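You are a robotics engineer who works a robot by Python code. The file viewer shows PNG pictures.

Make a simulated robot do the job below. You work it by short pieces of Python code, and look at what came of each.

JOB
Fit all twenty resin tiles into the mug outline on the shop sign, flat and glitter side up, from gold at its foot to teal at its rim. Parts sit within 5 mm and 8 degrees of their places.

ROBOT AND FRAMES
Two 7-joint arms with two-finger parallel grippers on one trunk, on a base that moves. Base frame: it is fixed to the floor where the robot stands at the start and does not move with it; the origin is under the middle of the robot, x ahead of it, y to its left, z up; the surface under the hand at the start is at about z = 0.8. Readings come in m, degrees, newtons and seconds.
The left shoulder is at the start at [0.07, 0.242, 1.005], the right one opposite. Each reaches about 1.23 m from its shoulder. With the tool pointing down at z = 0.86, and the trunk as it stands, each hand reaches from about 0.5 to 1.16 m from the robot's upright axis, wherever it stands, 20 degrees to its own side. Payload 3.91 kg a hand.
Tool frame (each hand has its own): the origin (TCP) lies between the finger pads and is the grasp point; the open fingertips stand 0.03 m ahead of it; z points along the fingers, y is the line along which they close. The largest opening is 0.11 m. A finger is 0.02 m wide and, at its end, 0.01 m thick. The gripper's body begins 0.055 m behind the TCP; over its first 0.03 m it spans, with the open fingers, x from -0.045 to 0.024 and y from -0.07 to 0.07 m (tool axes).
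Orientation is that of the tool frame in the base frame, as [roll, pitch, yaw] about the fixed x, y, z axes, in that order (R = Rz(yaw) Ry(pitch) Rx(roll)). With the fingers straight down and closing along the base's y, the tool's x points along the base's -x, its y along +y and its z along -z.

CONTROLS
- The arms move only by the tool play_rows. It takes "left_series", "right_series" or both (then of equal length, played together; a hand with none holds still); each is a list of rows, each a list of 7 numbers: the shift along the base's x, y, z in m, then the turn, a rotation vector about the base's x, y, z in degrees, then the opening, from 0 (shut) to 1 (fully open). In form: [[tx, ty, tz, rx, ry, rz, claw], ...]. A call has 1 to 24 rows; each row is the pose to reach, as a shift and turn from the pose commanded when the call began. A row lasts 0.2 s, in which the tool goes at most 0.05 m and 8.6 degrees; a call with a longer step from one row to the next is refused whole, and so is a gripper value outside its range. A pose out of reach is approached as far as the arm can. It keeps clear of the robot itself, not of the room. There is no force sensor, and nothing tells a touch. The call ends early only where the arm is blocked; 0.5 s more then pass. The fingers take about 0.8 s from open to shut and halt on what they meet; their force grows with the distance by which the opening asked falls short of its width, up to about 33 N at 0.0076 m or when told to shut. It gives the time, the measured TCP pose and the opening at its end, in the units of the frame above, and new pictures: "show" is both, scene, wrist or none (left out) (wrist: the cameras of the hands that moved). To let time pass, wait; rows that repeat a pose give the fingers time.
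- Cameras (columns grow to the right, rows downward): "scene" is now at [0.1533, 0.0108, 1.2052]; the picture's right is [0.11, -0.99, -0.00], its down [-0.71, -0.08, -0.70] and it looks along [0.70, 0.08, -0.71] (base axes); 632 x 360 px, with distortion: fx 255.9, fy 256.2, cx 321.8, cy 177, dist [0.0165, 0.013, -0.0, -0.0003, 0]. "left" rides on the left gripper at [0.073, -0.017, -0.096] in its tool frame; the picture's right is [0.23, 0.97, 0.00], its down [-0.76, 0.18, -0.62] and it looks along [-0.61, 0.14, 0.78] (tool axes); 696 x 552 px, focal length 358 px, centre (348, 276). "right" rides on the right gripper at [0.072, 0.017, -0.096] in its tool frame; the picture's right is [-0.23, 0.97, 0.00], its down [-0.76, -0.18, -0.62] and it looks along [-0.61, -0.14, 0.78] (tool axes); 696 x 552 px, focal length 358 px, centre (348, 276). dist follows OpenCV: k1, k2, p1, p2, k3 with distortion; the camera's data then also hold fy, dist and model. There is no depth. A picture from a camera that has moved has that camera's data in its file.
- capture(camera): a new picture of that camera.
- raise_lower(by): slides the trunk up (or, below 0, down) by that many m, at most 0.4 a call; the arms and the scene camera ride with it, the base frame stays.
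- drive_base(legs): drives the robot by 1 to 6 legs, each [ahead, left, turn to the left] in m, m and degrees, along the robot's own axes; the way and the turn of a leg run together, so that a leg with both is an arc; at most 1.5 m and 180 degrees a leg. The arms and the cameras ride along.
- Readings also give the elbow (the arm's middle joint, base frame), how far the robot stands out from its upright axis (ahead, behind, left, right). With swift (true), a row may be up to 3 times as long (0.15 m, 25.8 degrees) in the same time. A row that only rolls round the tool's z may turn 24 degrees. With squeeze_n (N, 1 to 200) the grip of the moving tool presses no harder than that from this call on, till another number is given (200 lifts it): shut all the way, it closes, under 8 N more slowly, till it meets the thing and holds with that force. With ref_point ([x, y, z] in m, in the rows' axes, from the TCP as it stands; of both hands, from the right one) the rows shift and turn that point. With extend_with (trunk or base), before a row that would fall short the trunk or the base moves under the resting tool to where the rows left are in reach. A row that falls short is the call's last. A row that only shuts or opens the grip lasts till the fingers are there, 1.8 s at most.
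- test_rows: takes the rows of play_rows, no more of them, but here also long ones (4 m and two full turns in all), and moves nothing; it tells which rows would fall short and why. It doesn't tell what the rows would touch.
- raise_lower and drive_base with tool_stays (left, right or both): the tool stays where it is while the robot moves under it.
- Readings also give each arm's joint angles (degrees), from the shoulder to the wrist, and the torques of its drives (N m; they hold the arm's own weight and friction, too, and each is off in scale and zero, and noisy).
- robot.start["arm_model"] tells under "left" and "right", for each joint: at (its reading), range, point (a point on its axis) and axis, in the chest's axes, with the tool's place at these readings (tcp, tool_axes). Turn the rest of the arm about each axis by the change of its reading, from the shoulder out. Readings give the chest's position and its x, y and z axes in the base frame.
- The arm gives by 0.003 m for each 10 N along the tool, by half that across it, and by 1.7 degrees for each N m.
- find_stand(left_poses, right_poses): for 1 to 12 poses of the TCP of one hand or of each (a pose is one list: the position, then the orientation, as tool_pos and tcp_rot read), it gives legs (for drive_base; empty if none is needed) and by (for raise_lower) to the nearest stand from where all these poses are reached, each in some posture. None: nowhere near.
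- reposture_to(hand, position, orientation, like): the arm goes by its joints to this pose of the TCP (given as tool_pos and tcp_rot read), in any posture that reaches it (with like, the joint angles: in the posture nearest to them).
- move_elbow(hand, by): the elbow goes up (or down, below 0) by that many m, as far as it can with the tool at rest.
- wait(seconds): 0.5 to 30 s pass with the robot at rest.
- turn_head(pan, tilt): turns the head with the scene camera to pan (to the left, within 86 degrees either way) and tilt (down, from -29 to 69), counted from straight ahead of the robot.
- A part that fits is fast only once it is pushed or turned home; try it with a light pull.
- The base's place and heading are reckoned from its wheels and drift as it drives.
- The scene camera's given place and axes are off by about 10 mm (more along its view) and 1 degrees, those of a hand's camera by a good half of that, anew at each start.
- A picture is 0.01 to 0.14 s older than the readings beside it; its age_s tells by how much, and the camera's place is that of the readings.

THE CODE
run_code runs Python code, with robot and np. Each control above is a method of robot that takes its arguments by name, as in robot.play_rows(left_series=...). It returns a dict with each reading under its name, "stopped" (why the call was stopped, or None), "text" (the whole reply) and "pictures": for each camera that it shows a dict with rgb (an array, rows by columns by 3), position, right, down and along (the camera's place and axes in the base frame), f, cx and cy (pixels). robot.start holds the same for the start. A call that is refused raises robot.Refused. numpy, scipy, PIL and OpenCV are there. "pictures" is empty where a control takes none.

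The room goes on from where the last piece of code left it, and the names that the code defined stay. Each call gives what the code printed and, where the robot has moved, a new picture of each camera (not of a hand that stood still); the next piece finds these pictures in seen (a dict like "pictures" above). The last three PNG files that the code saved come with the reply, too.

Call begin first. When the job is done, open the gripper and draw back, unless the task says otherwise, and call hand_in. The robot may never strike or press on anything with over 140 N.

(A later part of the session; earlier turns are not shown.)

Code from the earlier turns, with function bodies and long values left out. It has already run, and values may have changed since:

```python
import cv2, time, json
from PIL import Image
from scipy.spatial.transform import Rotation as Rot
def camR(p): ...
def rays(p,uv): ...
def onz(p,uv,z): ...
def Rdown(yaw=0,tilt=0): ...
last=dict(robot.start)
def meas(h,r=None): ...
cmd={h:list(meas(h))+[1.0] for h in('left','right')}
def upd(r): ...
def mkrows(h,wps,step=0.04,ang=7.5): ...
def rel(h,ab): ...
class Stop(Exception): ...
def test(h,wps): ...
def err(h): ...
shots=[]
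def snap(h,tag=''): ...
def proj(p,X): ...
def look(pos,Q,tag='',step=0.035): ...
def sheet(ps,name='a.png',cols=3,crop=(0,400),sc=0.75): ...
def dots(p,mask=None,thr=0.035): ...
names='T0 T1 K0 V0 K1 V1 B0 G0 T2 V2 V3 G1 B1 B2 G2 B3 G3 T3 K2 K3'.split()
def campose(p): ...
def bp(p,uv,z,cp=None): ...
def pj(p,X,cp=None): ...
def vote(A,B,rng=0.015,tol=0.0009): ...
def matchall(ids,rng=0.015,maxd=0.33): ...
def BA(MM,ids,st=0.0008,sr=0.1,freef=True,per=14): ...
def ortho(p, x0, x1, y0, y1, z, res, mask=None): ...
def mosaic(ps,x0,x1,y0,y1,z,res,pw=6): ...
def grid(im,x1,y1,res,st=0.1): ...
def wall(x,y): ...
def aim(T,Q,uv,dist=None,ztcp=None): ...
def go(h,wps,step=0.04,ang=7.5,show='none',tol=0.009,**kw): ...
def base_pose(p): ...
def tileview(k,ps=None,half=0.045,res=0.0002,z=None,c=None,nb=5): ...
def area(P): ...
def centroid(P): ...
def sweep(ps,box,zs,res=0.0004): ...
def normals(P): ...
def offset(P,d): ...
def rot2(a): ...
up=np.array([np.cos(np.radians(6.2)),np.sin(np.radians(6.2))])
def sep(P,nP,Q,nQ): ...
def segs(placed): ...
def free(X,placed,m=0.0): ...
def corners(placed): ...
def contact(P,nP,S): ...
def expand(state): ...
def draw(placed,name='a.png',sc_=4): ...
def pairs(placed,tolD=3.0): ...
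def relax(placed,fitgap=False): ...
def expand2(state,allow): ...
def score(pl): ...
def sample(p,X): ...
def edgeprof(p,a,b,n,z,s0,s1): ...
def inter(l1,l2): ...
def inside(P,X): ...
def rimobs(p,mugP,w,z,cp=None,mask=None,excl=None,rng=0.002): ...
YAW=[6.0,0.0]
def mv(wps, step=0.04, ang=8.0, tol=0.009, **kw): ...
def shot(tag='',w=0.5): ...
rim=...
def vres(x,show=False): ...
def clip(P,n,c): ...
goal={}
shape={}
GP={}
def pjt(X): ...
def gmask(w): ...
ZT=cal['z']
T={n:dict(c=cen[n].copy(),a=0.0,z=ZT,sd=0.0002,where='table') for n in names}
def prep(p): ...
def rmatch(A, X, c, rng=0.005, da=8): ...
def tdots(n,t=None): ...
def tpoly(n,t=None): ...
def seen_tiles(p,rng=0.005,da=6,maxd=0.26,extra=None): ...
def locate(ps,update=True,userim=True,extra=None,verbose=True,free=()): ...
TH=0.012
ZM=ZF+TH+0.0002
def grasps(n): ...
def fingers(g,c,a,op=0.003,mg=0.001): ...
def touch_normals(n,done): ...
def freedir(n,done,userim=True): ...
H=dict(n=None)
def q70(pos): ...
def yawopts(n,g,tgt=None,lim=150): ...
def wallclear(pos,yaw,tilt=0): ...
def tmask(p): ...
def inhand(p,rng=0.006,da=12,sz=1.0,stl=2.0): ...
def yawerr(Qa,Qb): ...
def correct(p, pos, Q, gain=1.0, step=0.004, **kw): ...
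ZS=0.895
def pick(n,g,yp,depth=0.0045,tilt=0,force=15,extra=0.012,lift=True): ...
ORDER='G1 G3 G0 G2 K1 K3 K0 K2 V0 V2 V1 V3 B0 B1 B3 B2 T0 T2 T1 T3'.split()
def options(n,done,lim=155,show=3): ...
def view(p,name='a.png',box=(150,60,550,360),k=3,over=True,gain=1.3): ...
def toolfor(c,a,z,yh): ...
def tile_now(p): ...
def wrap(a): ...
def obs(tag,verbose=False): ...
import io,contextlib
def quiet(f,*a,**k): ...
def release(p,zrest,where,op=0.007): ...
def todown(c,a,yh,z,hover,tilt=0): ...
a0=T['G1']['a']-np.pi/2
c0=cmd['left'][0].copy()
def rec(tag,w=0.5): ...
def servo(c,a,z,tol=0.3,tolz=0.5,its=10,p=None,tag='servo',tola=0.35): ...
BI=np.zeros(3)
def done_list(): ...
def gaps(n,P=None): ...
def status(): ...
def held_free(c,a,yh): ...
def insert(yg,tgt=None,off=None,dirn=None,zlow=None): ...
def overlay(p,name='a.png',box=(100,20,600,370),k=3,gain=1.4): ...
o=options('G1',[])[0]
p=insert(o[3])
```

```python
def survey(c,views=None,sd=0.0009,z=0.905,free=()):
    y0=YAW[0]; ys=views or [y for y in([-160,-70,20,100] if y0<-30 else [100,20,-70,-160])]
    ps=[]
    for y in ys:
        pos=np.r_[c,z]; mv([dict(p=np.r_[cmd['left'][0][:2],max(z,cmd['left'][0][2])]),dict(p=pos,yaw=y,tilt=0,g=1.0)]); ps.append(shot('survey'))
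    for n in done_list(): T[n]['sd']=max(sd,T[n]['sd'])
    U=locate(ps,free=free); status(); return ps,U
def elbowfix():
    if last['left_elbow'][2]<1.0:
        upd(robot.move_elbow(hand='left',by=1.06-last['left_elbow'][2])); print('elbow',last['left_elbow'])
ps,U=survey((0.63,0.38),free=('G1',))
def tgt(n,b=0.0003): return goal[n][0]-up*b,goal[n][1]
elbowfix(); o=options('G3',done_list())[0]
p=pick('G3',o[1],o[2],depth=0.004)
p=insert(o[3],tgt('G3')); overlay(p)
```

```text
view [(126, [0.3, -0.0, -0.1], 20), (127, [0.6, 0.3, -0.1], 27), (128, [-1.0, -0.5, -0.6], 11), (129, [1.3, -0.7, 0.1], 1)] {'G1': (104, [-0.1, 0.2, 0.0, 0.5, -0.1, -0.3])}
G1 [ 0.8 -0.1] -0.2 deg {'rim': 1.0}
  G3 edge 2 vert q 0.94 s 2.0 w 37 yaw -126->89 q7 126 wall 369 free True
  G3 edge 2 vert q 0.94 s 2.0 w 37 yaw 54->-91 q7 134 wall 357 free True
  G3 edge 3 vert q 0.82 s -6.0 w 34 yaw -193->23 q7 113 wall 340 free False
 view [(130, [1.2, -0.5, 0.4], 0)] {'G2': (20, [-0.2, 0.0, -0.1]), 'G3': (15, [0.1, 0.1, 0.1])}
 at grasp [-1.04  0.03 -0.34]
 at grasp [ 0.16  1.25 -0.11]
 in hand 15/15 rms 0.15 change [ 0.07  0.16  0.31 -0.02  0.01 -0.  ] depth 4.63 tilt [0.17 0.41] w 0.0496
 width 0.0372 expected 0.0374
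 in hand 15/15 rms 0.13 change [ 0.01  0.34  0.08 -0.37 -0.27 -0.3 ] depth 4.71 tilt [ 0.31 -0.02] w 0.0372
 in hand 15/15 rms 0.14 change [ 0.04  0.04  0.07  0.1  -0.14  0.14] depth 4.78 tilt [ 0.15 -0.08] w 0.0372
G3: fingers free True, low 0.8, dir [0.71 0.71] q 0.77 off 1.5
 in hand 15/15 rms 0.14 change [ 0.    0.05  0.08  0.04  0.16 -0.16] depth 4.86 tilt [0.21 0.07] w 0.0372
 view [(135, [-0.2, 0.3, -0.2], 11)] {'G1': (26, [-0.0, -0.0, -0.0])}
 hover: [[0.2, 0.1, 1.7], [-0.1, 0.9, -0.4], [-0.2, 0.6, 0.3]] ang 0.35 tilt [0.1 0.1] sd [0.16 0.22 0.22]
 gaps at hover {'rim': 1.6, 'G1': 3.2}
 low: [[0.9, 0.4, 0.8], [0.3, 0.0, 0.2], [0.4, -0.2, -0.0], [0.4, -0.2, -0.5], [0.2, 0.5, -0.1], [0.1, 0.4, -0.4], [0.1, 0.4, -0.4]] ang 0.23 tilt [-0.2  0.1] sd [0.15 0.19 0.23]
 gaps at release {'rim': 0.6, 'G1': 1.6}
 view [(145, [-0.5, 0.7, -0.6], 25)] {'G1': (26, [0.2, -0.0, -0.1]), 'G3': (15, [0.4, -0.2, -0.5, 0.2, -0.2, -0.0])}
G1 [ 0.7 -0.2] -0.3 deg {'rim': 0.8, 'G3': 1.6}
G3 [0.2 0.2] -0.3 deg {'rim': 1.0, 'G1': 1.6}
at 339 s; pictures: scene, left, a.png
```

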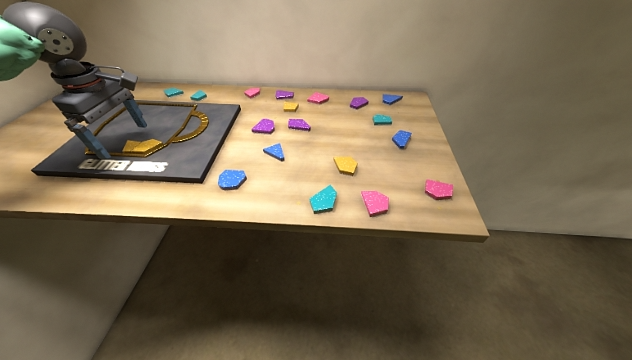

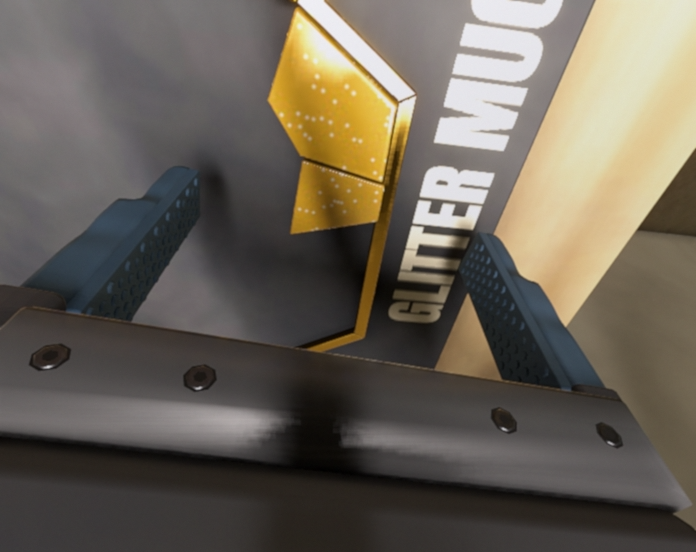

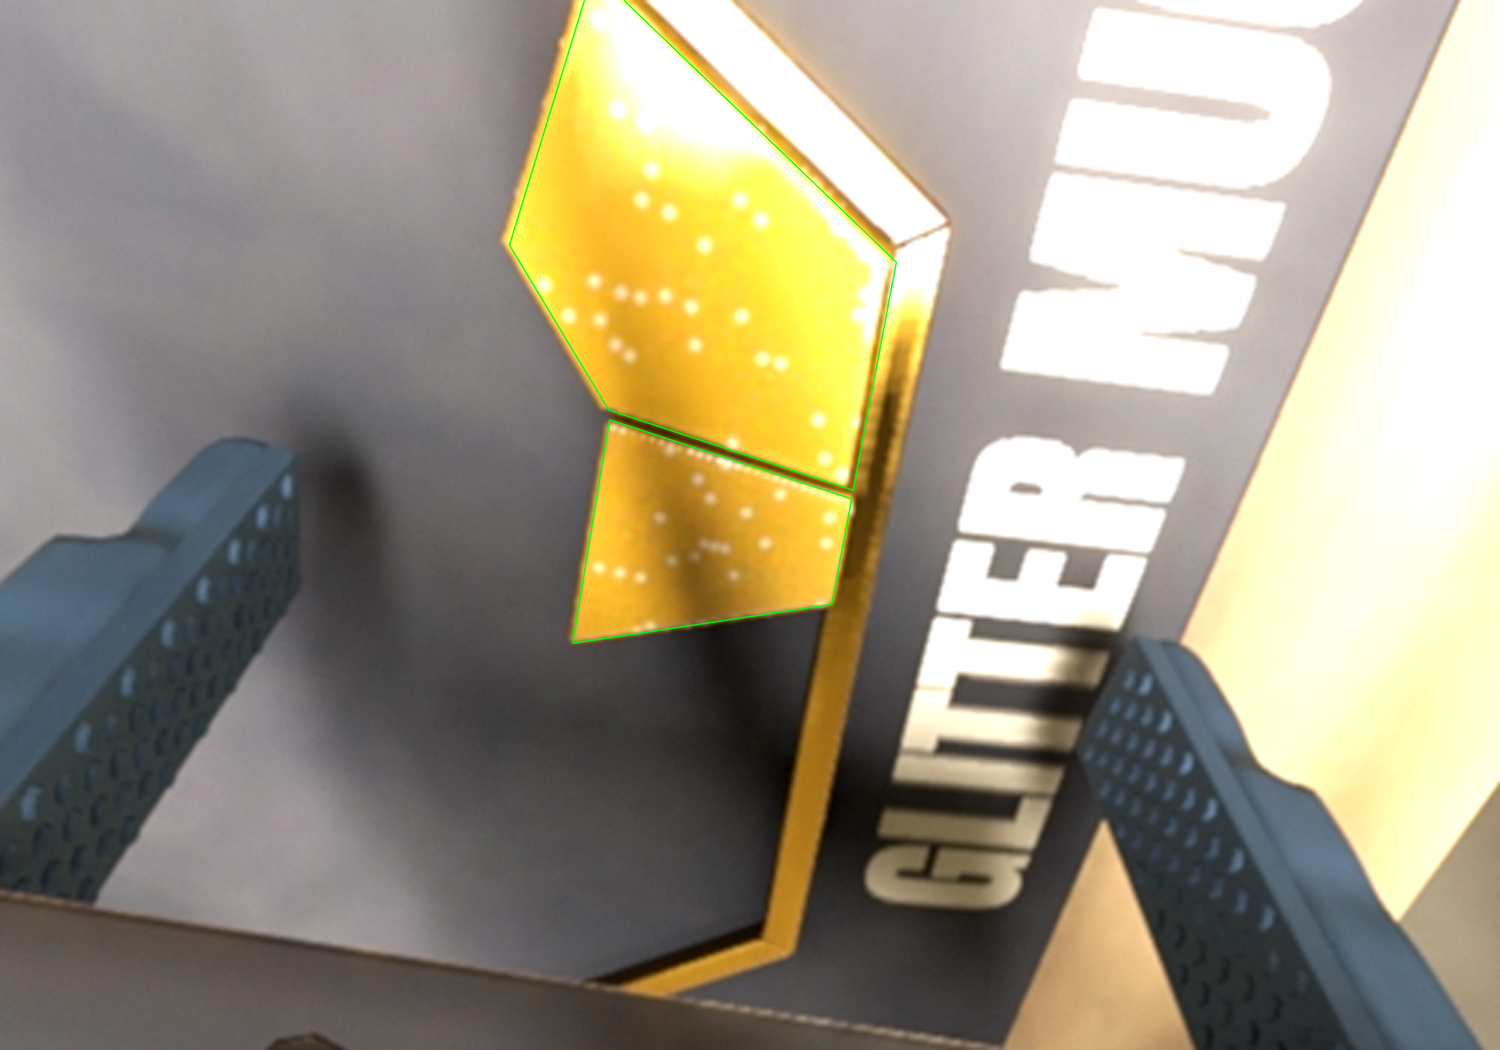

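```python
ZM+=0.0003
for n in done_list(): T[n]['z']=ZM
def job(n,k=0,b=0.0003,**kw):
    elbowfix(); o=options(n,done_list(),show=1)[k]; assert o[5]>0.012
    pick(n,o[1],o[2],depth=0.004); p=insert(o[3],tgt(n,b),**kw); overlay(p); return p
p=job('G0')
```

```text
G0 edge 0 vert q 0.73 s 9.0 w 41 yaw -93->96 q7 129 wall 56 free True
 view [(146, [1.0, -0.2, 0.4], 0)] {'G0': (28, [-0.0, 0.0, 0.0]), 'V0': (30, [-0.0, -0.0, -0.1]), 'V3': (9, [-0.1, 0.0, -0.1])}
 at grasp [ 0.74 -0.55  1.04]
 at grasp [0.37 0.49 0.79]
 at grasp [ 0.13  0.51 -0.58]
 in hand 26/28 rms 0.16 change [ 0.   -0.01 -0.02  0.01  0.02 -0.03] depth 4.72 tilt [-0.27  0.01] w 0.0536
 width 0.0409 expected 0.0415
 in hand 26/28 rms 0.15 change [ 0.27  1.18 -0.83 -0.43  0.44 -0.01] depth 3.90 tilt [0.18 0.43] w 0.0409
 in hand 27/28 rms 0.17 change [ 0.    0.05  0.05  0.03  0.09 -0.  ] depth 3.95 tilt [0.15 0.52] w 0.0409
G0: fingers free True, low 0.8, dir [0.5  0.87] q 0.59 off 2.0
 in hand 25/28 rms 0.13 change [-0.01 -0.05 -0.01 -0.14 -0.09 -0.04] depth 3.94 tilt [0.29 0.43] w 0.0409
 view [(152, [0.5, 0.2, -0.6], 4)] {'G3': (15, [-0.1, -0.0, 0.1])}
 hover: [[-0.4, -0.5, 2.4], [0.4, -0.3, -0.5], [0.1, 0.5, -0.1]] ang 0.19 tilt [-0.1 -0.1] sd [0.16 0.22 0.25]
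 gaps at hover {'rim': 1.8, 'G3': 2.9}
 low: [[0.8, 2.0, -0.2], [0.3, 0.8, 0.4], [0.3, 0.7, 0.1], [0.4, 0.1, -0.2], [0.3, 0.1, 0.2]] ang -0.20 tilt [0.4 0.1] sd [0.17 0.21 0.32]
 gaps at release {'rim': 0.7, 'G3': 1.3}
 view [(160, [-0.2, -0.4, -0.2], 29)] {'G0': (27, [0.2, 0.0, -0.1, 0.5, 0.0, 0.3]), 'G3': (15, [0.2, 0.1, 0.1])}
G1 [ 0.7 -0.2] -0.3 deg {'rim': 0.8, 'G3': 1.6}
G3 [0.3 0.3] -0.1 deg {'rim': 1.2, 'G0': 1.5, 'G1': 1.6}
G0 [0.1 0.4] -0.2 deg {'rim': 0.8, 'G3': 1.5}
at 374 s; pictures: scene, left, a.png
```

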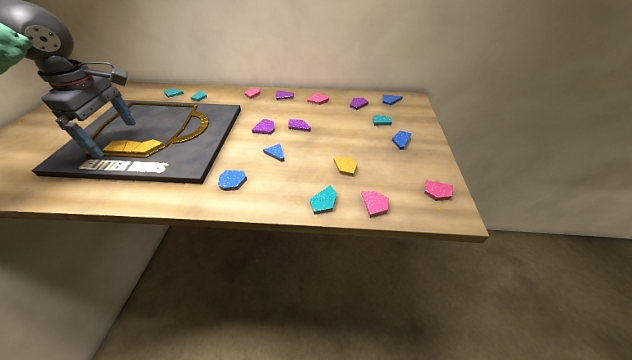

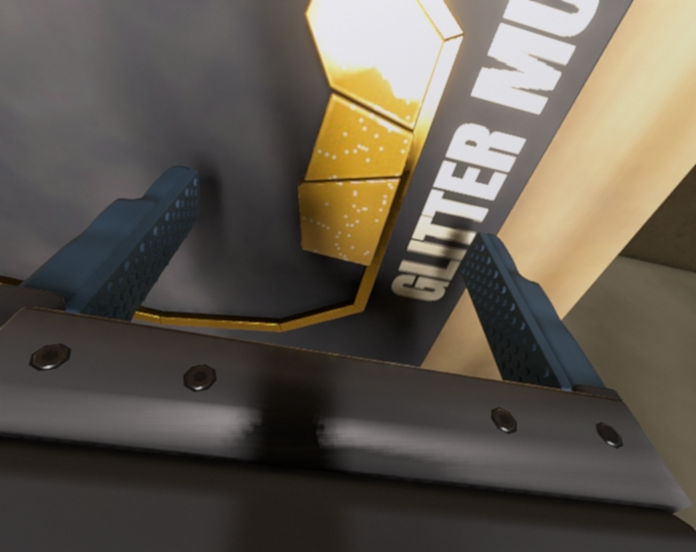

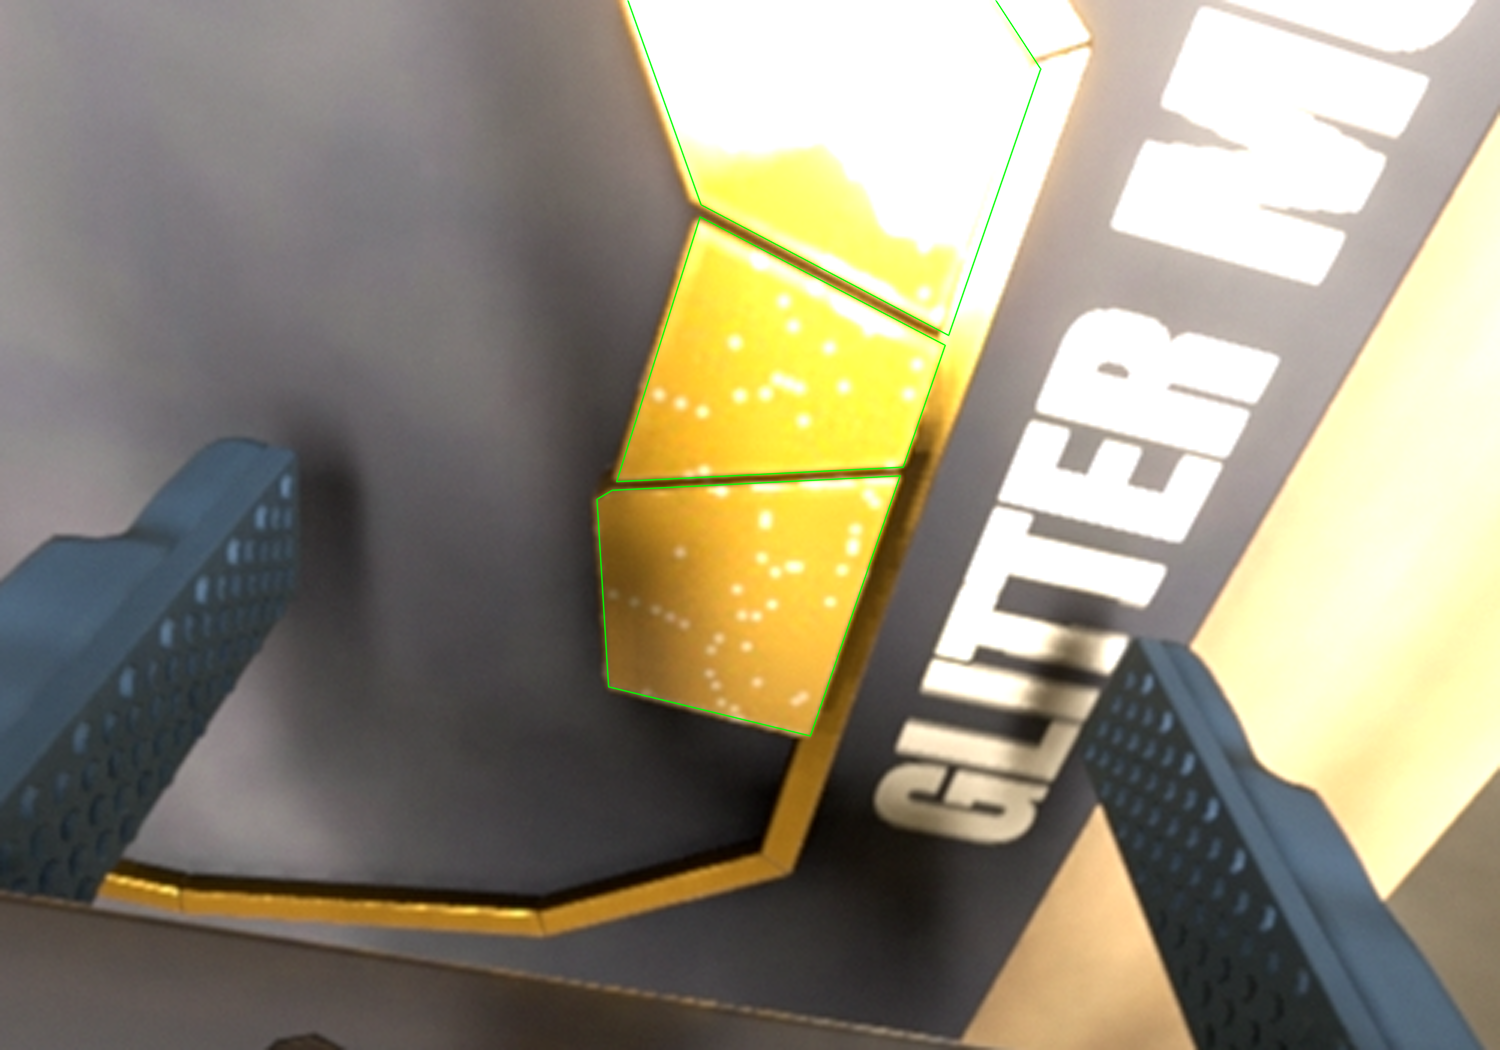

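```python
p=job('G2')
ps,U=survey((0.63,0.43),free=done_list())
```

```text
G2 edge 1 vert q 0.91 s 3.0 w 52 yaw -97->-84 q7 56 wall 303 free True
 view [(161, [-0.2, -0.1, -0.4], 0)] {'G2': (27, [0.0, 0.0, 0.1])}
 at grasp [-1.2  -0.81 -0.29]
 at grasp [ 0.35  0.41 -0.88]
 at grasp [-0.19 -0.62  0.54]
 in hand 26/30 rms 0.23 change [-0.    0.04  0.09  0.02  0.08 -0.  ] depth 3.75 tilt [ 0.02 -0.  ] w 0.0641
 width 0.052 expected 0.0523
 in hand 25/30 rms 0.14 change [-0.17 -0.62  1.07  0.23  0.07 -0.25] depth 4.81 tilt [-0.2  0.1] w 0.052
 in hand 26/30 rms 0.21 change [-0.    0.03  0.05  0.19 -0.06  0.02] depth 4.86 tilt [-0.4   0.07] w 0.052
G2: fingers free True, low 0.8, dir [0.93 0.36] q 0.31 off 3.9
 in hand 25/30 rms 0.27 change [-0.01 -0.01  0.01 -0.12  0.01  0.  ] depth 4.87 tilt [-0.28  0.06] w 0.052
 view [(167, [0.3, -0.4, -0.9], 33)] {'G0': (21, [-0.2, -0.0, -0.1]), 'G3': (13, [-0.3, 0.0, -0.1])}
 hover: [[0.6, -0.1, 0.9], [-0.6, -0.0, -0.2]] ang 0.10 tilt [0. 0.] sd [0.16 0.15 0.25]
 gaps at hover {'rim': 0.4, 'G0': 2.0}
 in hand 25/30 rms 0.19 change [ 0.02 -0.13 -0.04  0.86 -0.13 -0.11] depth 4.87 tilt [-1.17  0.03] w 0.052
 low: [[2.6, 0.9, 0.6], [0.3, 0.2, 0.9], [0.1, 0.2, 0.5]] ang -0.02 tilt [-0.  -0.4] sd [0.2  0.16 0.3 ]
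 gaps at release {'rim': 0.6, 'G0': 1.3}
 view [(172, [-0.0, -0.3, -1.1], 45)] {'G0': (24, [0.1, 0.1, 0.1]), 'G2': (15, [0.1, 0.0, -0.2, 0.2, -0.5, -0.3]), 'G3': (12, [-0.0, -0.1, -0.1])}
G1 [ 0.7 -0.2] -0.3 deg {'rim': 0.8, 'G3': 1.6}
G3 [-0.1  0.3] -0.4 deg {'rim': 0.7, 'G0': 1.2, 'G1': 1.6}
G0 [-0.3  0.1] -0.3 deg {'rim': 0.4, 'G2': 1.3, 'G3': 1.2}
G2 [-0.1  0.2] -0.2 deg {'rim': 0.6, 'G0': 1.3}
 view [(173, [0.7, 0.7, 0.3], 9), (174, [-0.1, -0.4, -0.1], 42), (175, [0.3, 0.3, -0.5], 17), (176, [-0.4, 0.4, -0.0], 29)] {'G0': (78, [0.2, -0.1, 0.0, 0.2, 0.1, -0.1]), 'G1': (69, [0.0, -0.0, 0.1, 0.3, -0.0, -0.2]), 'G2': (96, [0.2, -0.0, 0.0, 0.1, 0.0, 0.1]), 'G3': (41, [0.2, -0.2, 0.2, 0.3, 0.0, -0.2])}
G1 [ 0.7 -0.3] -0.3 deg {'rim': 0.8, 'G3': 1.5}
G3 [0.1 0.1] -0.1 deg {'rim': 0.9, 'G0': 1.4, 'G1': 1.5}
G0 [-0.2  0.1] -0.2 deg {'rim': 0.6, 'G2': 1.3, 'G3': 1.4}
G2 [0.1 0.2] -0.1 deg {'rim': 0.7, 'G0': 1.3}
at 419 s; pictures: scene, left, a.png
```

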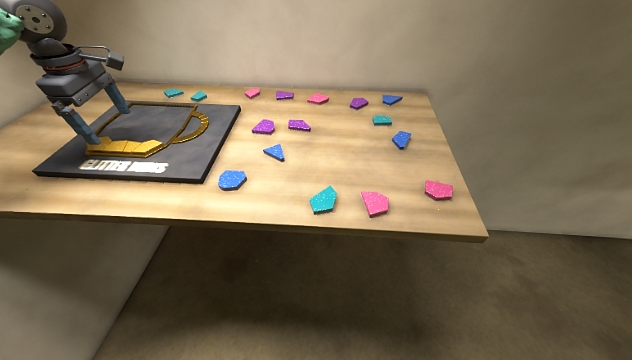

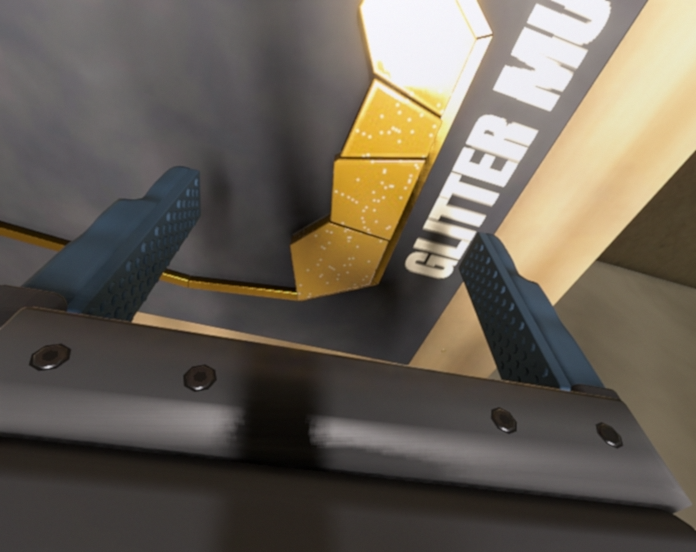

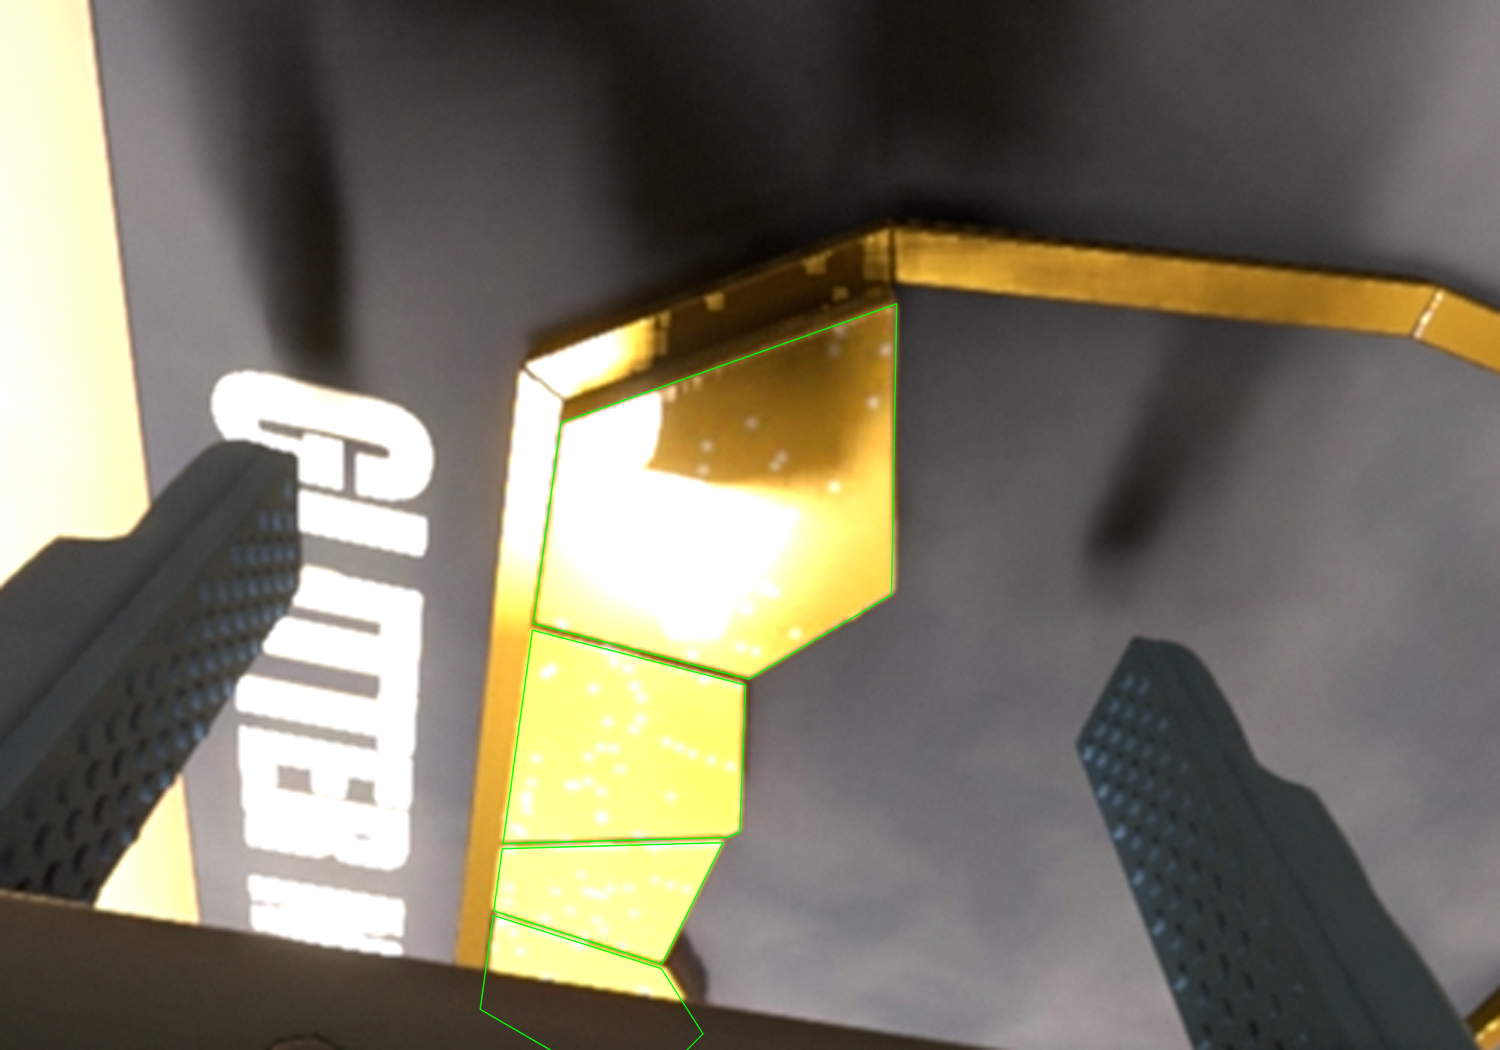

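```python
ZM+=0.0002
for n in done_list(): T[n]['z']=ZM
def leangrasps(n,tilt=-18):
    P=tpoly(n)*1000; c=T[n]['c']*1000; P=P-c; nn=normals(P); out=[]
    for yw in np.arange(-45,60,1.0):
        u=np.array([-np.sin(np.radians(yw)),np.cos(np.radians(yw))]); v=np.array([-u[1],u[0]])
        for s_ in np.arange(-12,12.1,2.0):
            Cp=clip(clip(P,v,s_+9),-v,-(s_-9)); ct=[]
            for sg_ in(1,-1):
                d=Cp@u*sg_; m=d>d.max()-0.25; vs=Cp[m]@v; q=Cp[d.argmax()]
                nrm=sg_*u if (np.ptp(vs)>5 or abs(q@v-s_)<8.9) else nn[np.argmax(((q-P)*nn).sum(1))]
                ct.append((vs.min(),vs.max(),d.max()*sg_,np.degrees(np.arctan2(nrm@v*sg_,nrm@u*sg_))))
            w=ct[0][2]-ct[1][2]; best=99
            for a in np.linspace(ct[0][0],ct[0][1],5):
                for b in np.linspace(ct[1][0],ct[1][1],5):
                    th=np.degrees(np.arctan2(a-b,w)); best=min(best,max(abs(th-ct[0][3]),abs(th-ct[1][3])))
            flat=max(ct[0][1]-ct[0][0],ct[1][1]-ct[1][0]); m=u*(ct[0][2]+ct[1][2])/2+v*s_
            Q=Rdown(yw,tilt); pos=np.r_[(c+m)/1000,ZT-0.0065]-Q.apply([0,0,0.03]); wc=wallclear(pos,yw,tilt)
            vm=np.mean([ct[0][:2],ct[1][:2]])
            Ri=rot2(-T[n]['a']); g=dict(u=Ri@u,c=Ri@m/1000,w=w/1000,s=s_)
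            out.append((best+0.6*abs(vm)+0.4*abs(vm-s_)-0.4*flat+max(0,0.025-wc)*1000+100*(wc<0.016),g,yw,round(best,1),round(flat,1),round(wc*1000)))
    out.sort(key=lambda o:o[0]); return out
for n in 'K1 K0 V0 V1 B0 T0 T1'.split():
    o=leangrasps(n)[0]; print(n,round(o[0],1),o[2:],o[1]['s'],round(o[1]['w']*1000,1))
def freedir(n,done,userim=True,tg=None):
    c,a=tg or goal[n]; P0=shape[n]@rot2(a).T+c; Rp=offset(rim['P'],0.00018); Qs=[(tpoly(m),normals(tpoly(m))) for m in done if np.linalg.norm(T[m]['c']-c)<0.09]; nP=normals(P0); best=(-9,)
    for r in np.arange(0,0.0041,0.0004):
        for an in np.radians(np.arange(0,360,6)) if r else [0]:
            d=np.array([np.cos(an),np.sin(an)]); P=P0+d*r
            gp=min([sep(P,nP,Q,nQ) for Q,nQ in Qs]+[inside(Rp,P).min() if userim else 1,0.0024])
            if gp-0.08*r>best[0]: best=(gp-0.08*r,d,r,gp)
    return best[1:]
def insert(yg,tgt=None,zlow=None,tol=0.3):
    n=H['n']; c,a=tgt or goal[n]; dn=done_list(); fr=held_free(c,a,yg); dep=0.03-H['t'][2]
    zl=ZM+(max(0.0008,dep+0.0013-0.007) if fr else dep+0.0012) if zlow is None else zlow
    d,off,gp=freedir(n,dn,userim=zl-ZM<0.0056,tg=(c,a)); fr2=held_free(c+d*off,a,yg); assert fr2 or not fr
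    zh=ZM+TH+0.003; print(f'{n}: fingers free {fr}, low {1000*(zl-ZM):.1f}, dir {d.round(2)} off {off*1000:.1f} gap {gp*1000:.1f}')
    BI[:]=0; todown(c+d*off,a,yg,zh,0.002); p=obs('hover '+n,True)
    p=servo(c+d*off,a,zh,tol=0.6 if gp>0.0018 else 0.35,tolz=0.9,p=p,tag='hover')
    X,an,_=tile_now(p); print(' gaps at hover',gaps(n,shape[n]@rot2(an).T+X[:2]))
    t0,Q0=H['t'].copy(),H['Q']
    pos,Q,y=toolfor(c+d*off,a,zl+0.0008,YAW[0]); mv([dict(p=np.r_[cmd['left'][0][:2],pos[2]-BI[2]],step=0.0015)]); p=obs('low '+n)
    ch=np.linalg.norm(H['t']-t0)*1000,np.degrees((H['Q']*Q0.inv()).magnitude()); dz=(tile_now(p)[0][2]-zl)*1000
    if ch[0]>0.7 or ch[1]>1.5 or dz>2.6:
        print(' TOUCHED on the way down',ch,dz); mv([dict(p=cmd['left'][0]+[0,0,zh-zl],step=0.003)]); raise Stop('touched')
    p=servo(c,a,zl,p=p,tag='low',tol=tol); X,an,_=tile_now(p); print(' gaps at release',gaps(n,shape[n]@rot2(an).T+X[:2]))
    for m in gaps(n,shape[n]@rot2(an).T+X[:2]):
        if m!='rim': T[m]['sd']=0.0005
    p=release(p,ZM,'mug'); status1(n); return p
def status1(n):
    for m in [n]+[m for m in gaps(n) if m!='rim']: print(m,((T[m]['c']-goal[m][0])*1000).round(1),'%.1f deg'%np.degrees(wrap(T[m]['a']-goal[m][1])),gaps(m))
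def relocate(n,c,tilt=-18):
    elbowfix(); o=leangrasps(n,tilt)[0]; print('lean grasp',o[2:]); old=dict(T[n])
    best=None
    for da in sorted(np.arange(-90,91,15),key=abs):
        T[n].update(c=np.array(c),a=old['a']+np.radians(da))
        with contextlib.redirect_stdout(io.StringIO()): op=options(n,done_list())
        if op and (best is None or op[0][0]>best[0]+0.01): best=(op[0][0],da)
    T[n].update(old); print('turn by',best)
    mv([dict(p=np.r_[cmd['left'][0][:2],max(ZS,cmd['left'][0][2])],step=0.02),dict(p=np.r_[T[n]['c']-up*0.09,0.9],yaw=o[2],tilt=tilt)])
    p=pick(n,o[1],o[2],depth=0.0062,tilt=tilt,extra=0.014); view(p,'b.png')
    mv([dict(p=cmd['left'][0]+np.r_[-up*0.06,0.03],step=0.02)])
    a=old['a']+np.radians(best[1]); BI[:]=0; todown(c,a,o[2]+best[1],ZT+0.0015,0.004,tilt=tilt); p=obs('h',True)
    p=servo(c,a,ZT+0.0012,p=p,tol=2,tolz=0.7,tola=2); p=release(p,ZT,'table'); mv([dict(p=cmd['left'][0]+[0,0,0.02],tilt=0)]); return p
```

```text
K1 -1.8 (np.float64(-20.0), np.float64(0.0), np.float64(18.0), 25) -2.0 54.3
K0 -2.7 (np.float64(15.0), np.float64(0.0), np.float64(10.2), 25) 0.0 49.0
V0 -2.4 (np.float64(12.0), np.float64(0.3), np.float64(18.0), 32) -4.0 59.3
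V1 -6.9 (np.float64(41.0), np.float64(0.2), np.float64(18.0), 37) 0.0 62.9
B0 2.2 (np.float64(2.0), np.float64(0.3), np.float64(18.0), 32) -8.0 64.8
T0 2.5 (np.float64(10.0), np.float64(0.4), np.float64(0.0), 49) -2.0 64.4
T1 -4.2 (np.float64(56.0), np.float64(1.4), np.float64(18.0), 26) 4.0 46.3
at 419 s; pictures: none, as the robot has not moved
```

```python
p=relocate('K1',(0.75,-0.09)); options('K1',done_list());
```

```text
lean grasp (np.float64(-20.0), np.float64(0.0), np.float64(18.0), 25)
turn by (np.float64(1.1400000000000001), np.int64(0))
 view [(177, [-0.0, 0.6, -1.1], 0)] {'K1': (26, [0.0, -0.0, 0.0]), 'V0': (18, [-0.0, -0.0, -0.1])}
 at grasp [ 0.54  0.52 -0.89]
 at grasp [ 0.46 -0.47  0.71]
 at grasp [-0.07 -0.45 -1.02]
 in hand 26/26 rms 0.20 change [-0.06  0.01  0.05 -0.07 -0.03 -0.01] depth 7.77 tilt [-18.09  -0.05] w 0.0682
 width 0.0534 expected 0.0543
 in hand 25/26 rms 0.16 change [-0.11 -0.36 -0.67 -0.36 -0.33  0.16] depth 7.13 tilt [-17.68   0.18] w 0.0534
 in hand 24/26 rms 0.15 change [-0.07  0.02  0.06  0.    0.12 -0.01] depth 7.21 tilt [-17.78   0.22] w 0.0534
clock: 441.0
left_tool_pos: [0.7435, -0.0947, 0.8488]
left_tcp_rot: [179.4, 18.7, 159.6]
left_width: 0.0534
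left_joint angles: [73.8, 39.0, -71.9, 123.0, 66.6, -94.1, 58.6]
left_joint torques: [41.16, 4.79, 14.72, 4.02, -0.1, 0.26, 0.08]
left_elbow: [0.5695, 0.4053, 0.9236]
right_tool_pos: [0.7233, -0.7142, 1.0307]
right_tcp_rot: [-179.8, -0.1, 9.7]
right_width: 0.11
right_joint angles: [98.3, 77.4, -78.3, 105.9, -82.8, 108.1, 19.8]
right_joint torques: [30.55, -1.2, 14.29, 1.74, 0.21, -0.06, 0.02]
right_elbow: [0.2868, -0.9096, 1.0657]
left joints allow a turn about the tool's z of: [240.0, -120.0]
trunk travel left (down, up): [-0.481, 0.459]
robot x, y, heading: [0.0693, -0.1465, -0.3]
stands out: [0.76, 0.27, 0.641, 0.849]
chest position: [0.0763, -0.1515, 1.0356]
chest axes: [[1.0, -0.0047, -0.008], [0.0047, 1.0, 0.0032], [0.008, -0.0033, 1.0]]
head pan, tilt: [9.9, 44.9]
stopped in row 14 (left hand): the arm was blocked; the commanded pose is now the measured one
Traceback (most recent call last):
  File "code49", line 2, in <module>
    p=relocate('K1',(0.75,-0.09)); options('K1',done_list());
  File "code48", line 64, in relocate
    a=old['a']+np.radians(best[1]); BI[:]=0; todown(c,a,o[2]+best[1],ZT+0.0015,0.004,tilt=tilt); p=obs('h',True)
                                             ~~~~~~^^^^^^^^^^^^^^^^^^^^^^^^^^^^^^^^^^^^^^^^^^^^
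  File "code42", line 33, in todown
    mv([dict(p=np.r_[cur[:2],max(cur[2],zs)],step=0.015),dict(p=np.r_[pos[:2],zs],yaw=y,tilt=tilt,dq=yawerr(Q,Rdown(y,tilt)),step=0.03),dict(p=pos,step=0.01)])
    ~~^^^^^^^^^^^^^^^^^^^^^^^^^^^^^^^^^^^^^^^^^^^^^^^^^^^^^^^^^^^^^^^^^^^^^^^^^^^^^^^^^^^^^^^^^^^^^^^^^^^^^^^^^^^^^^^^^^^^^^^^^^^^^^^^^^^^^^^^^^^^^^^^^^^^^^^^^
  File "code32", line 22, in mv
    YAW[0]=mid+(ym-mid+180)%360-180; print(r['text']); raise Stop(r['stopped'])
                                                       ^^^^^^^^^^^^^^^^^^^^^^^^
Stop: stopped in row 14 (left hand): the arm was blocked; the commanded pose is now the measured one
at 441 s; pictures: scene, right, left, b.png
```

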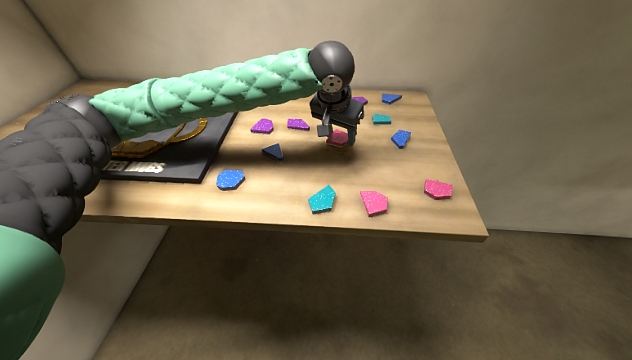

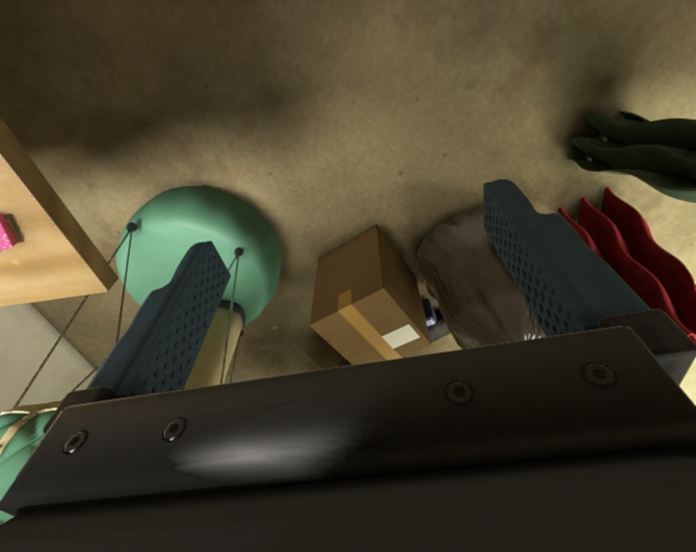

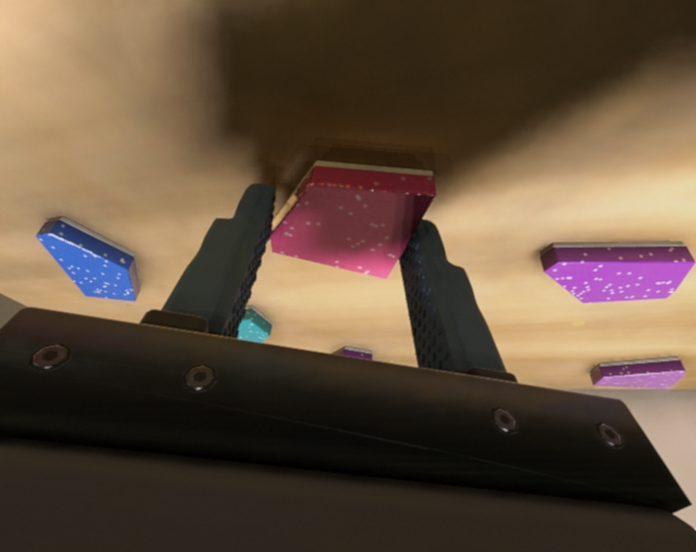

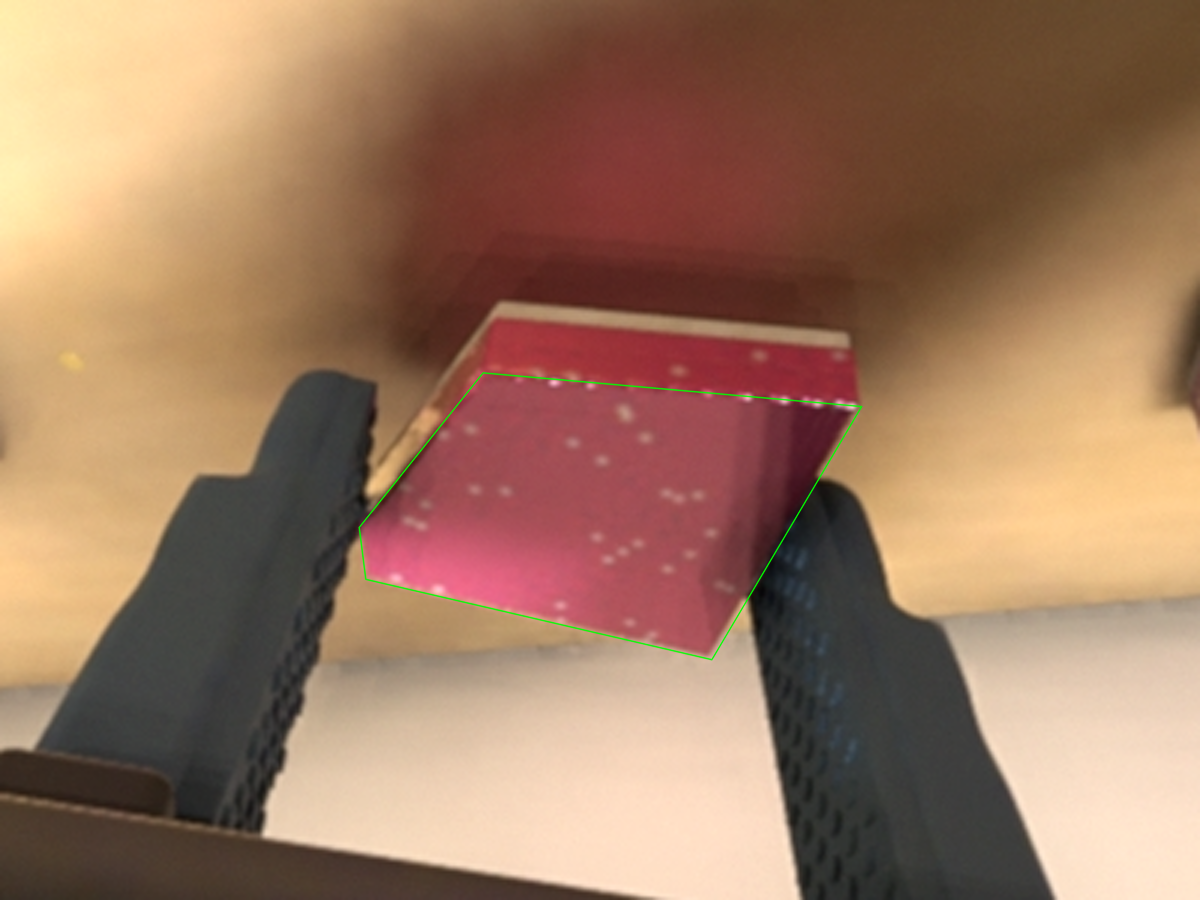

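```python
r=upd(robot.move_elbow(hand='left',by=0.2)); print(r['left_elbow'],r['left_joint angles'],r['stopped'],r['robot x, y, heading'],err('left'))
YAW[:]=[-20,-18]
mv([dict(p=cmd['left'][0]+[0,0,0.04],step=0.01)]); print(last['left_elbow'])
p=shot('after block'); inhand(p); print(seen_tiles(p,rng=0.008,extra=tmask(p)).keys()); locate(p,update=False,extra=tmask(p))
r=upd(robot.turn_head(pan=45,tilt=45)); Image.fromarray(r['pictures']['scene']['rgb']).resize((1580,900),Image.LANCZOS).save('a.png')
```

```text
[0.5687, 0.4104, 1.1262] [102.9, 39.7, -104.9, 122.9, 76.9, -71.1, 66.1] None [0.0693, -0.1466, -0.3] (array([ 0.1,  2.8, -0.4]), array([-0.0541,  0.1267,  0.068 ]))
[0.5613, 0.4143, 1.1441]
 in hand 24/26 rms 0.15 change [ 0.07 -0.02 -0.04  0.09 -0.08  0.08] depth 7.15 tilt [-17.74   0.11] w 0.0534
dict_keys(['V3'])
 view [(183, [-0.4, -0.3, -0.2], 0)] {'V3': (34, [0.1, 0.1, -0.0])}
at 447 s; pictures: scene, left, a.png
```

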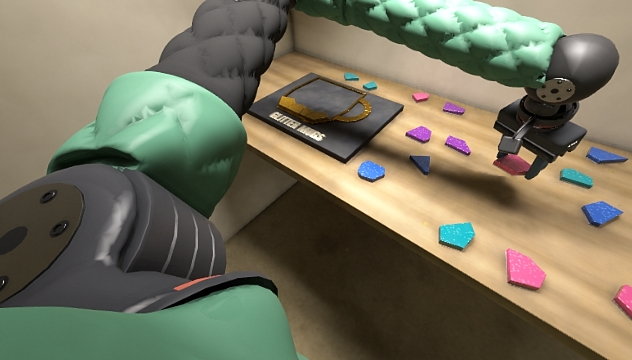

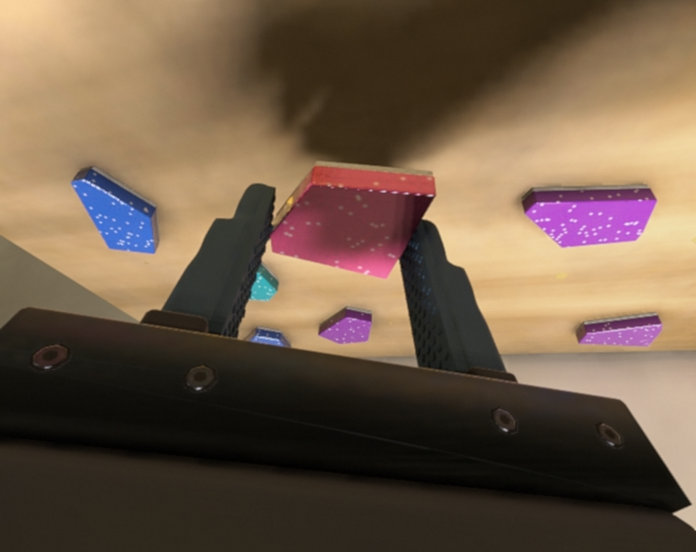

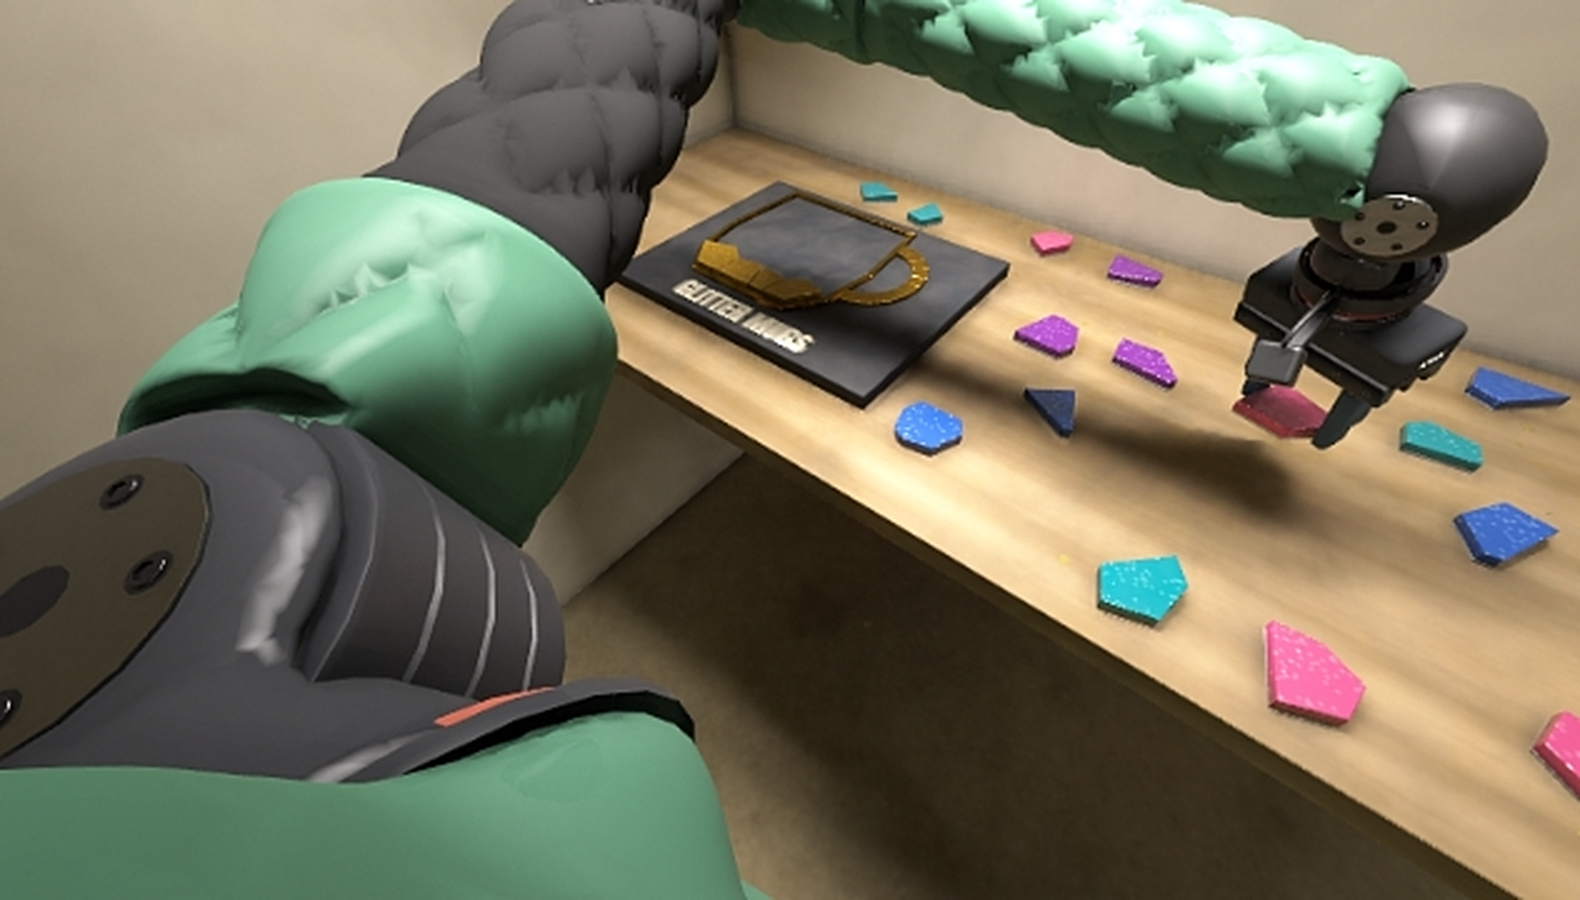

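```python
upd(robot.turn_head(pan=15,tilt=50))
r=upd(robot.raise_lower(by=0.12)); print(r['left_elbow'],r['chest position'],r['left_tool_pos'],r['stopped'])
cmd['left'][:2]=meas('left'); cmd['right'][:2]=meas('right')
EMIN=[9]
def mv(wps,step=0.04,ang=8.0,tol=0.009,**kw):
    p,Q,g=cmd['left']; yaw,tilt=YAW; ab=[]
    for w in wps:
        p1=np.array(w.get('p',p),float); y1=w.get('yaw',yaw); t1=w.get('tilt',tilt); g1=w.get('g',g)
        e0=(Q*Rdown(yaw,tilt).inv()).as_rotvec(); e1=np.array(w['dq']) if 'dq' in w else (e0 if 'yaw' not in w and 'tilt' not in w else np.zeros(3))
        n=int(max(w.get('n',1),np.ceil(np.linalg.norm(p1-p)/w.get('step',step)-1e-9),np.ceil((np.hypot(y1-yaw,t1-tilt)+np.degrees(np.linalg.norm(e1-e0)))/ang-1e-9)))
        for i in range(1,n+1):
            f=i/n; yy,tt=yaw+(y1-yaw)*f,tilt+(t1-tilt)*f
            ab.append((p+(p1-p)*f,Rot.from_rotvec(e0+(e1-e0)*f)*Rdown(yy,tt),g1,yy,tt))
        p,Q,g,yaw,tilt=p1,ab[-1][1],g1,y1,t1
    while ab:
        ez=last['left_elbow'][2]
        if ez<1.10 and cmd['left'][0][2]>0.882:
            r=upd(robot.move_elbow(hand='left',by=1.19-ez)); assert not r['stopped'],r['text']
        elif ez<1.0: raise Stop('elbow low')
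        ch,ab=ab[:10],ab[10:]
        r=upd(robot.play_rows(left_series=rel('left',[a[:3] for a in ch]),show='none',**kw))
        pm,Qm=meas('left'); ep=np.linalg.norm(pm-ch[-1][0]); er=np.degrees((Qm*ch[-1][1].inv()).magnitude()); EMIN[0]=min(EMIN[0],r['left_elbow'][2])
        if r['stopped']:
            cmd['left']=[pm,Qm,ch[-1][2]]; ym=np.degrees(np.arctan2(*(-Qm.apply([1,0,0])[1::-1]))); mid=(YAW[0]+ch[-1][3])/2
            YAW[0]=mid+(ym-mid+180)%360-180; print(r['text']); raise Stop(r['stopped'])
        cmd['left']=list(ch[-1][:3]); YAW[:]=ch[-1][3:]
        if ep>tol or er>3: print(r['text']); raise Stop(f'off: ep {ep:.4f} er {er:.2f}')
    return r
def elbowfix(): pass
RC=[len(shots)]
def recenter():
    ps=[p for p in shots[RC[0]:] if p['cam']=='left']; RC[0]=len(shots)
    if len(ps)<5: return
    dp=np.median([(p['T'][0] if 'T' in p else base_pose(p)[0])-p['cmd'][0] for p in ps],0)
    dq=Rot.concatenate([p['cmd'][1].inv()*base_pose(p)[1] for p in ps]).mean()
    cmd['left'][0]=cmd['left'][0]+dp; cmd['left'][1]=cmd['left'][1]*dq; print(' recentred',(dp*1000).round(1),dq.as_rotvec(degrees=True).round(2),'elbow min',EMIN[0],'now',last['left_elbow']); EMIN[0]=9
for d in[(0,0,0.95),(0.01,0,0.94),(0.01,0.01,0.93),(0,0.01,0.92),(-0.01,0,0.91),(0,0,0.9)]:
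    mv([dict(p=np.array([0.745,-0.093,0])+d,step=0.02)]); shot('rc')
recenter()
c=(0.75,-0.09); a=T['K1']['a']; BI[:]=0; todown(c,a,-20,ZT+0.0015,0.004,tilt=-18); p=obs('h',True)
p=servo(c,a,ZT+0.0012,p=p,tol=2,tolz=0.7,tola=2); p=release(p,ZT,'table'); mv([dict(p=cmd['left'][0]+[0,0,0.04],tilt=0)]); print(last['left_elbow'],last['left_joint angles'])
```

```text
[0.5605, 0.4127, 1.2661] [0.0779, -0.152, 1.1527] [0.7427, -0.0915, 1.0069] None
 recentred [ 0.2 -1.1  2.3] [ 0.06 -0.01 -0.09] elbow min 1.2106 now [0.5802, 0.4039, 1.2091]
 in hand 24/26 rms 0.14 change [ 0.01 -0.01 -0.01  0.04  0.02  0.06] depth 7.14 tilt [-17.77   0.08] w 0.0534
 view [(190, [0.0, 0.0, 0.0], 0)] {}
 servo: [[1.2, 1.9, 2.9], [-0.2, 1.2, -0.1]] ang 0.16 tilt [-0.1 -0.2] sd [0.5 0.5 0.5]
 view [(192, [0.0, 0.0, -0.0], 0)] {'K1': (24, [-0.0, -0.3, -0.3, 0.1, -0.0, -0.1])}
[0.5958, 0.3812, 1.2084] [98.4, 36.0, -106.9, 114.9, 90.9, -76.1, 57.8]
at 467 s; pictures: scene, right, left
```

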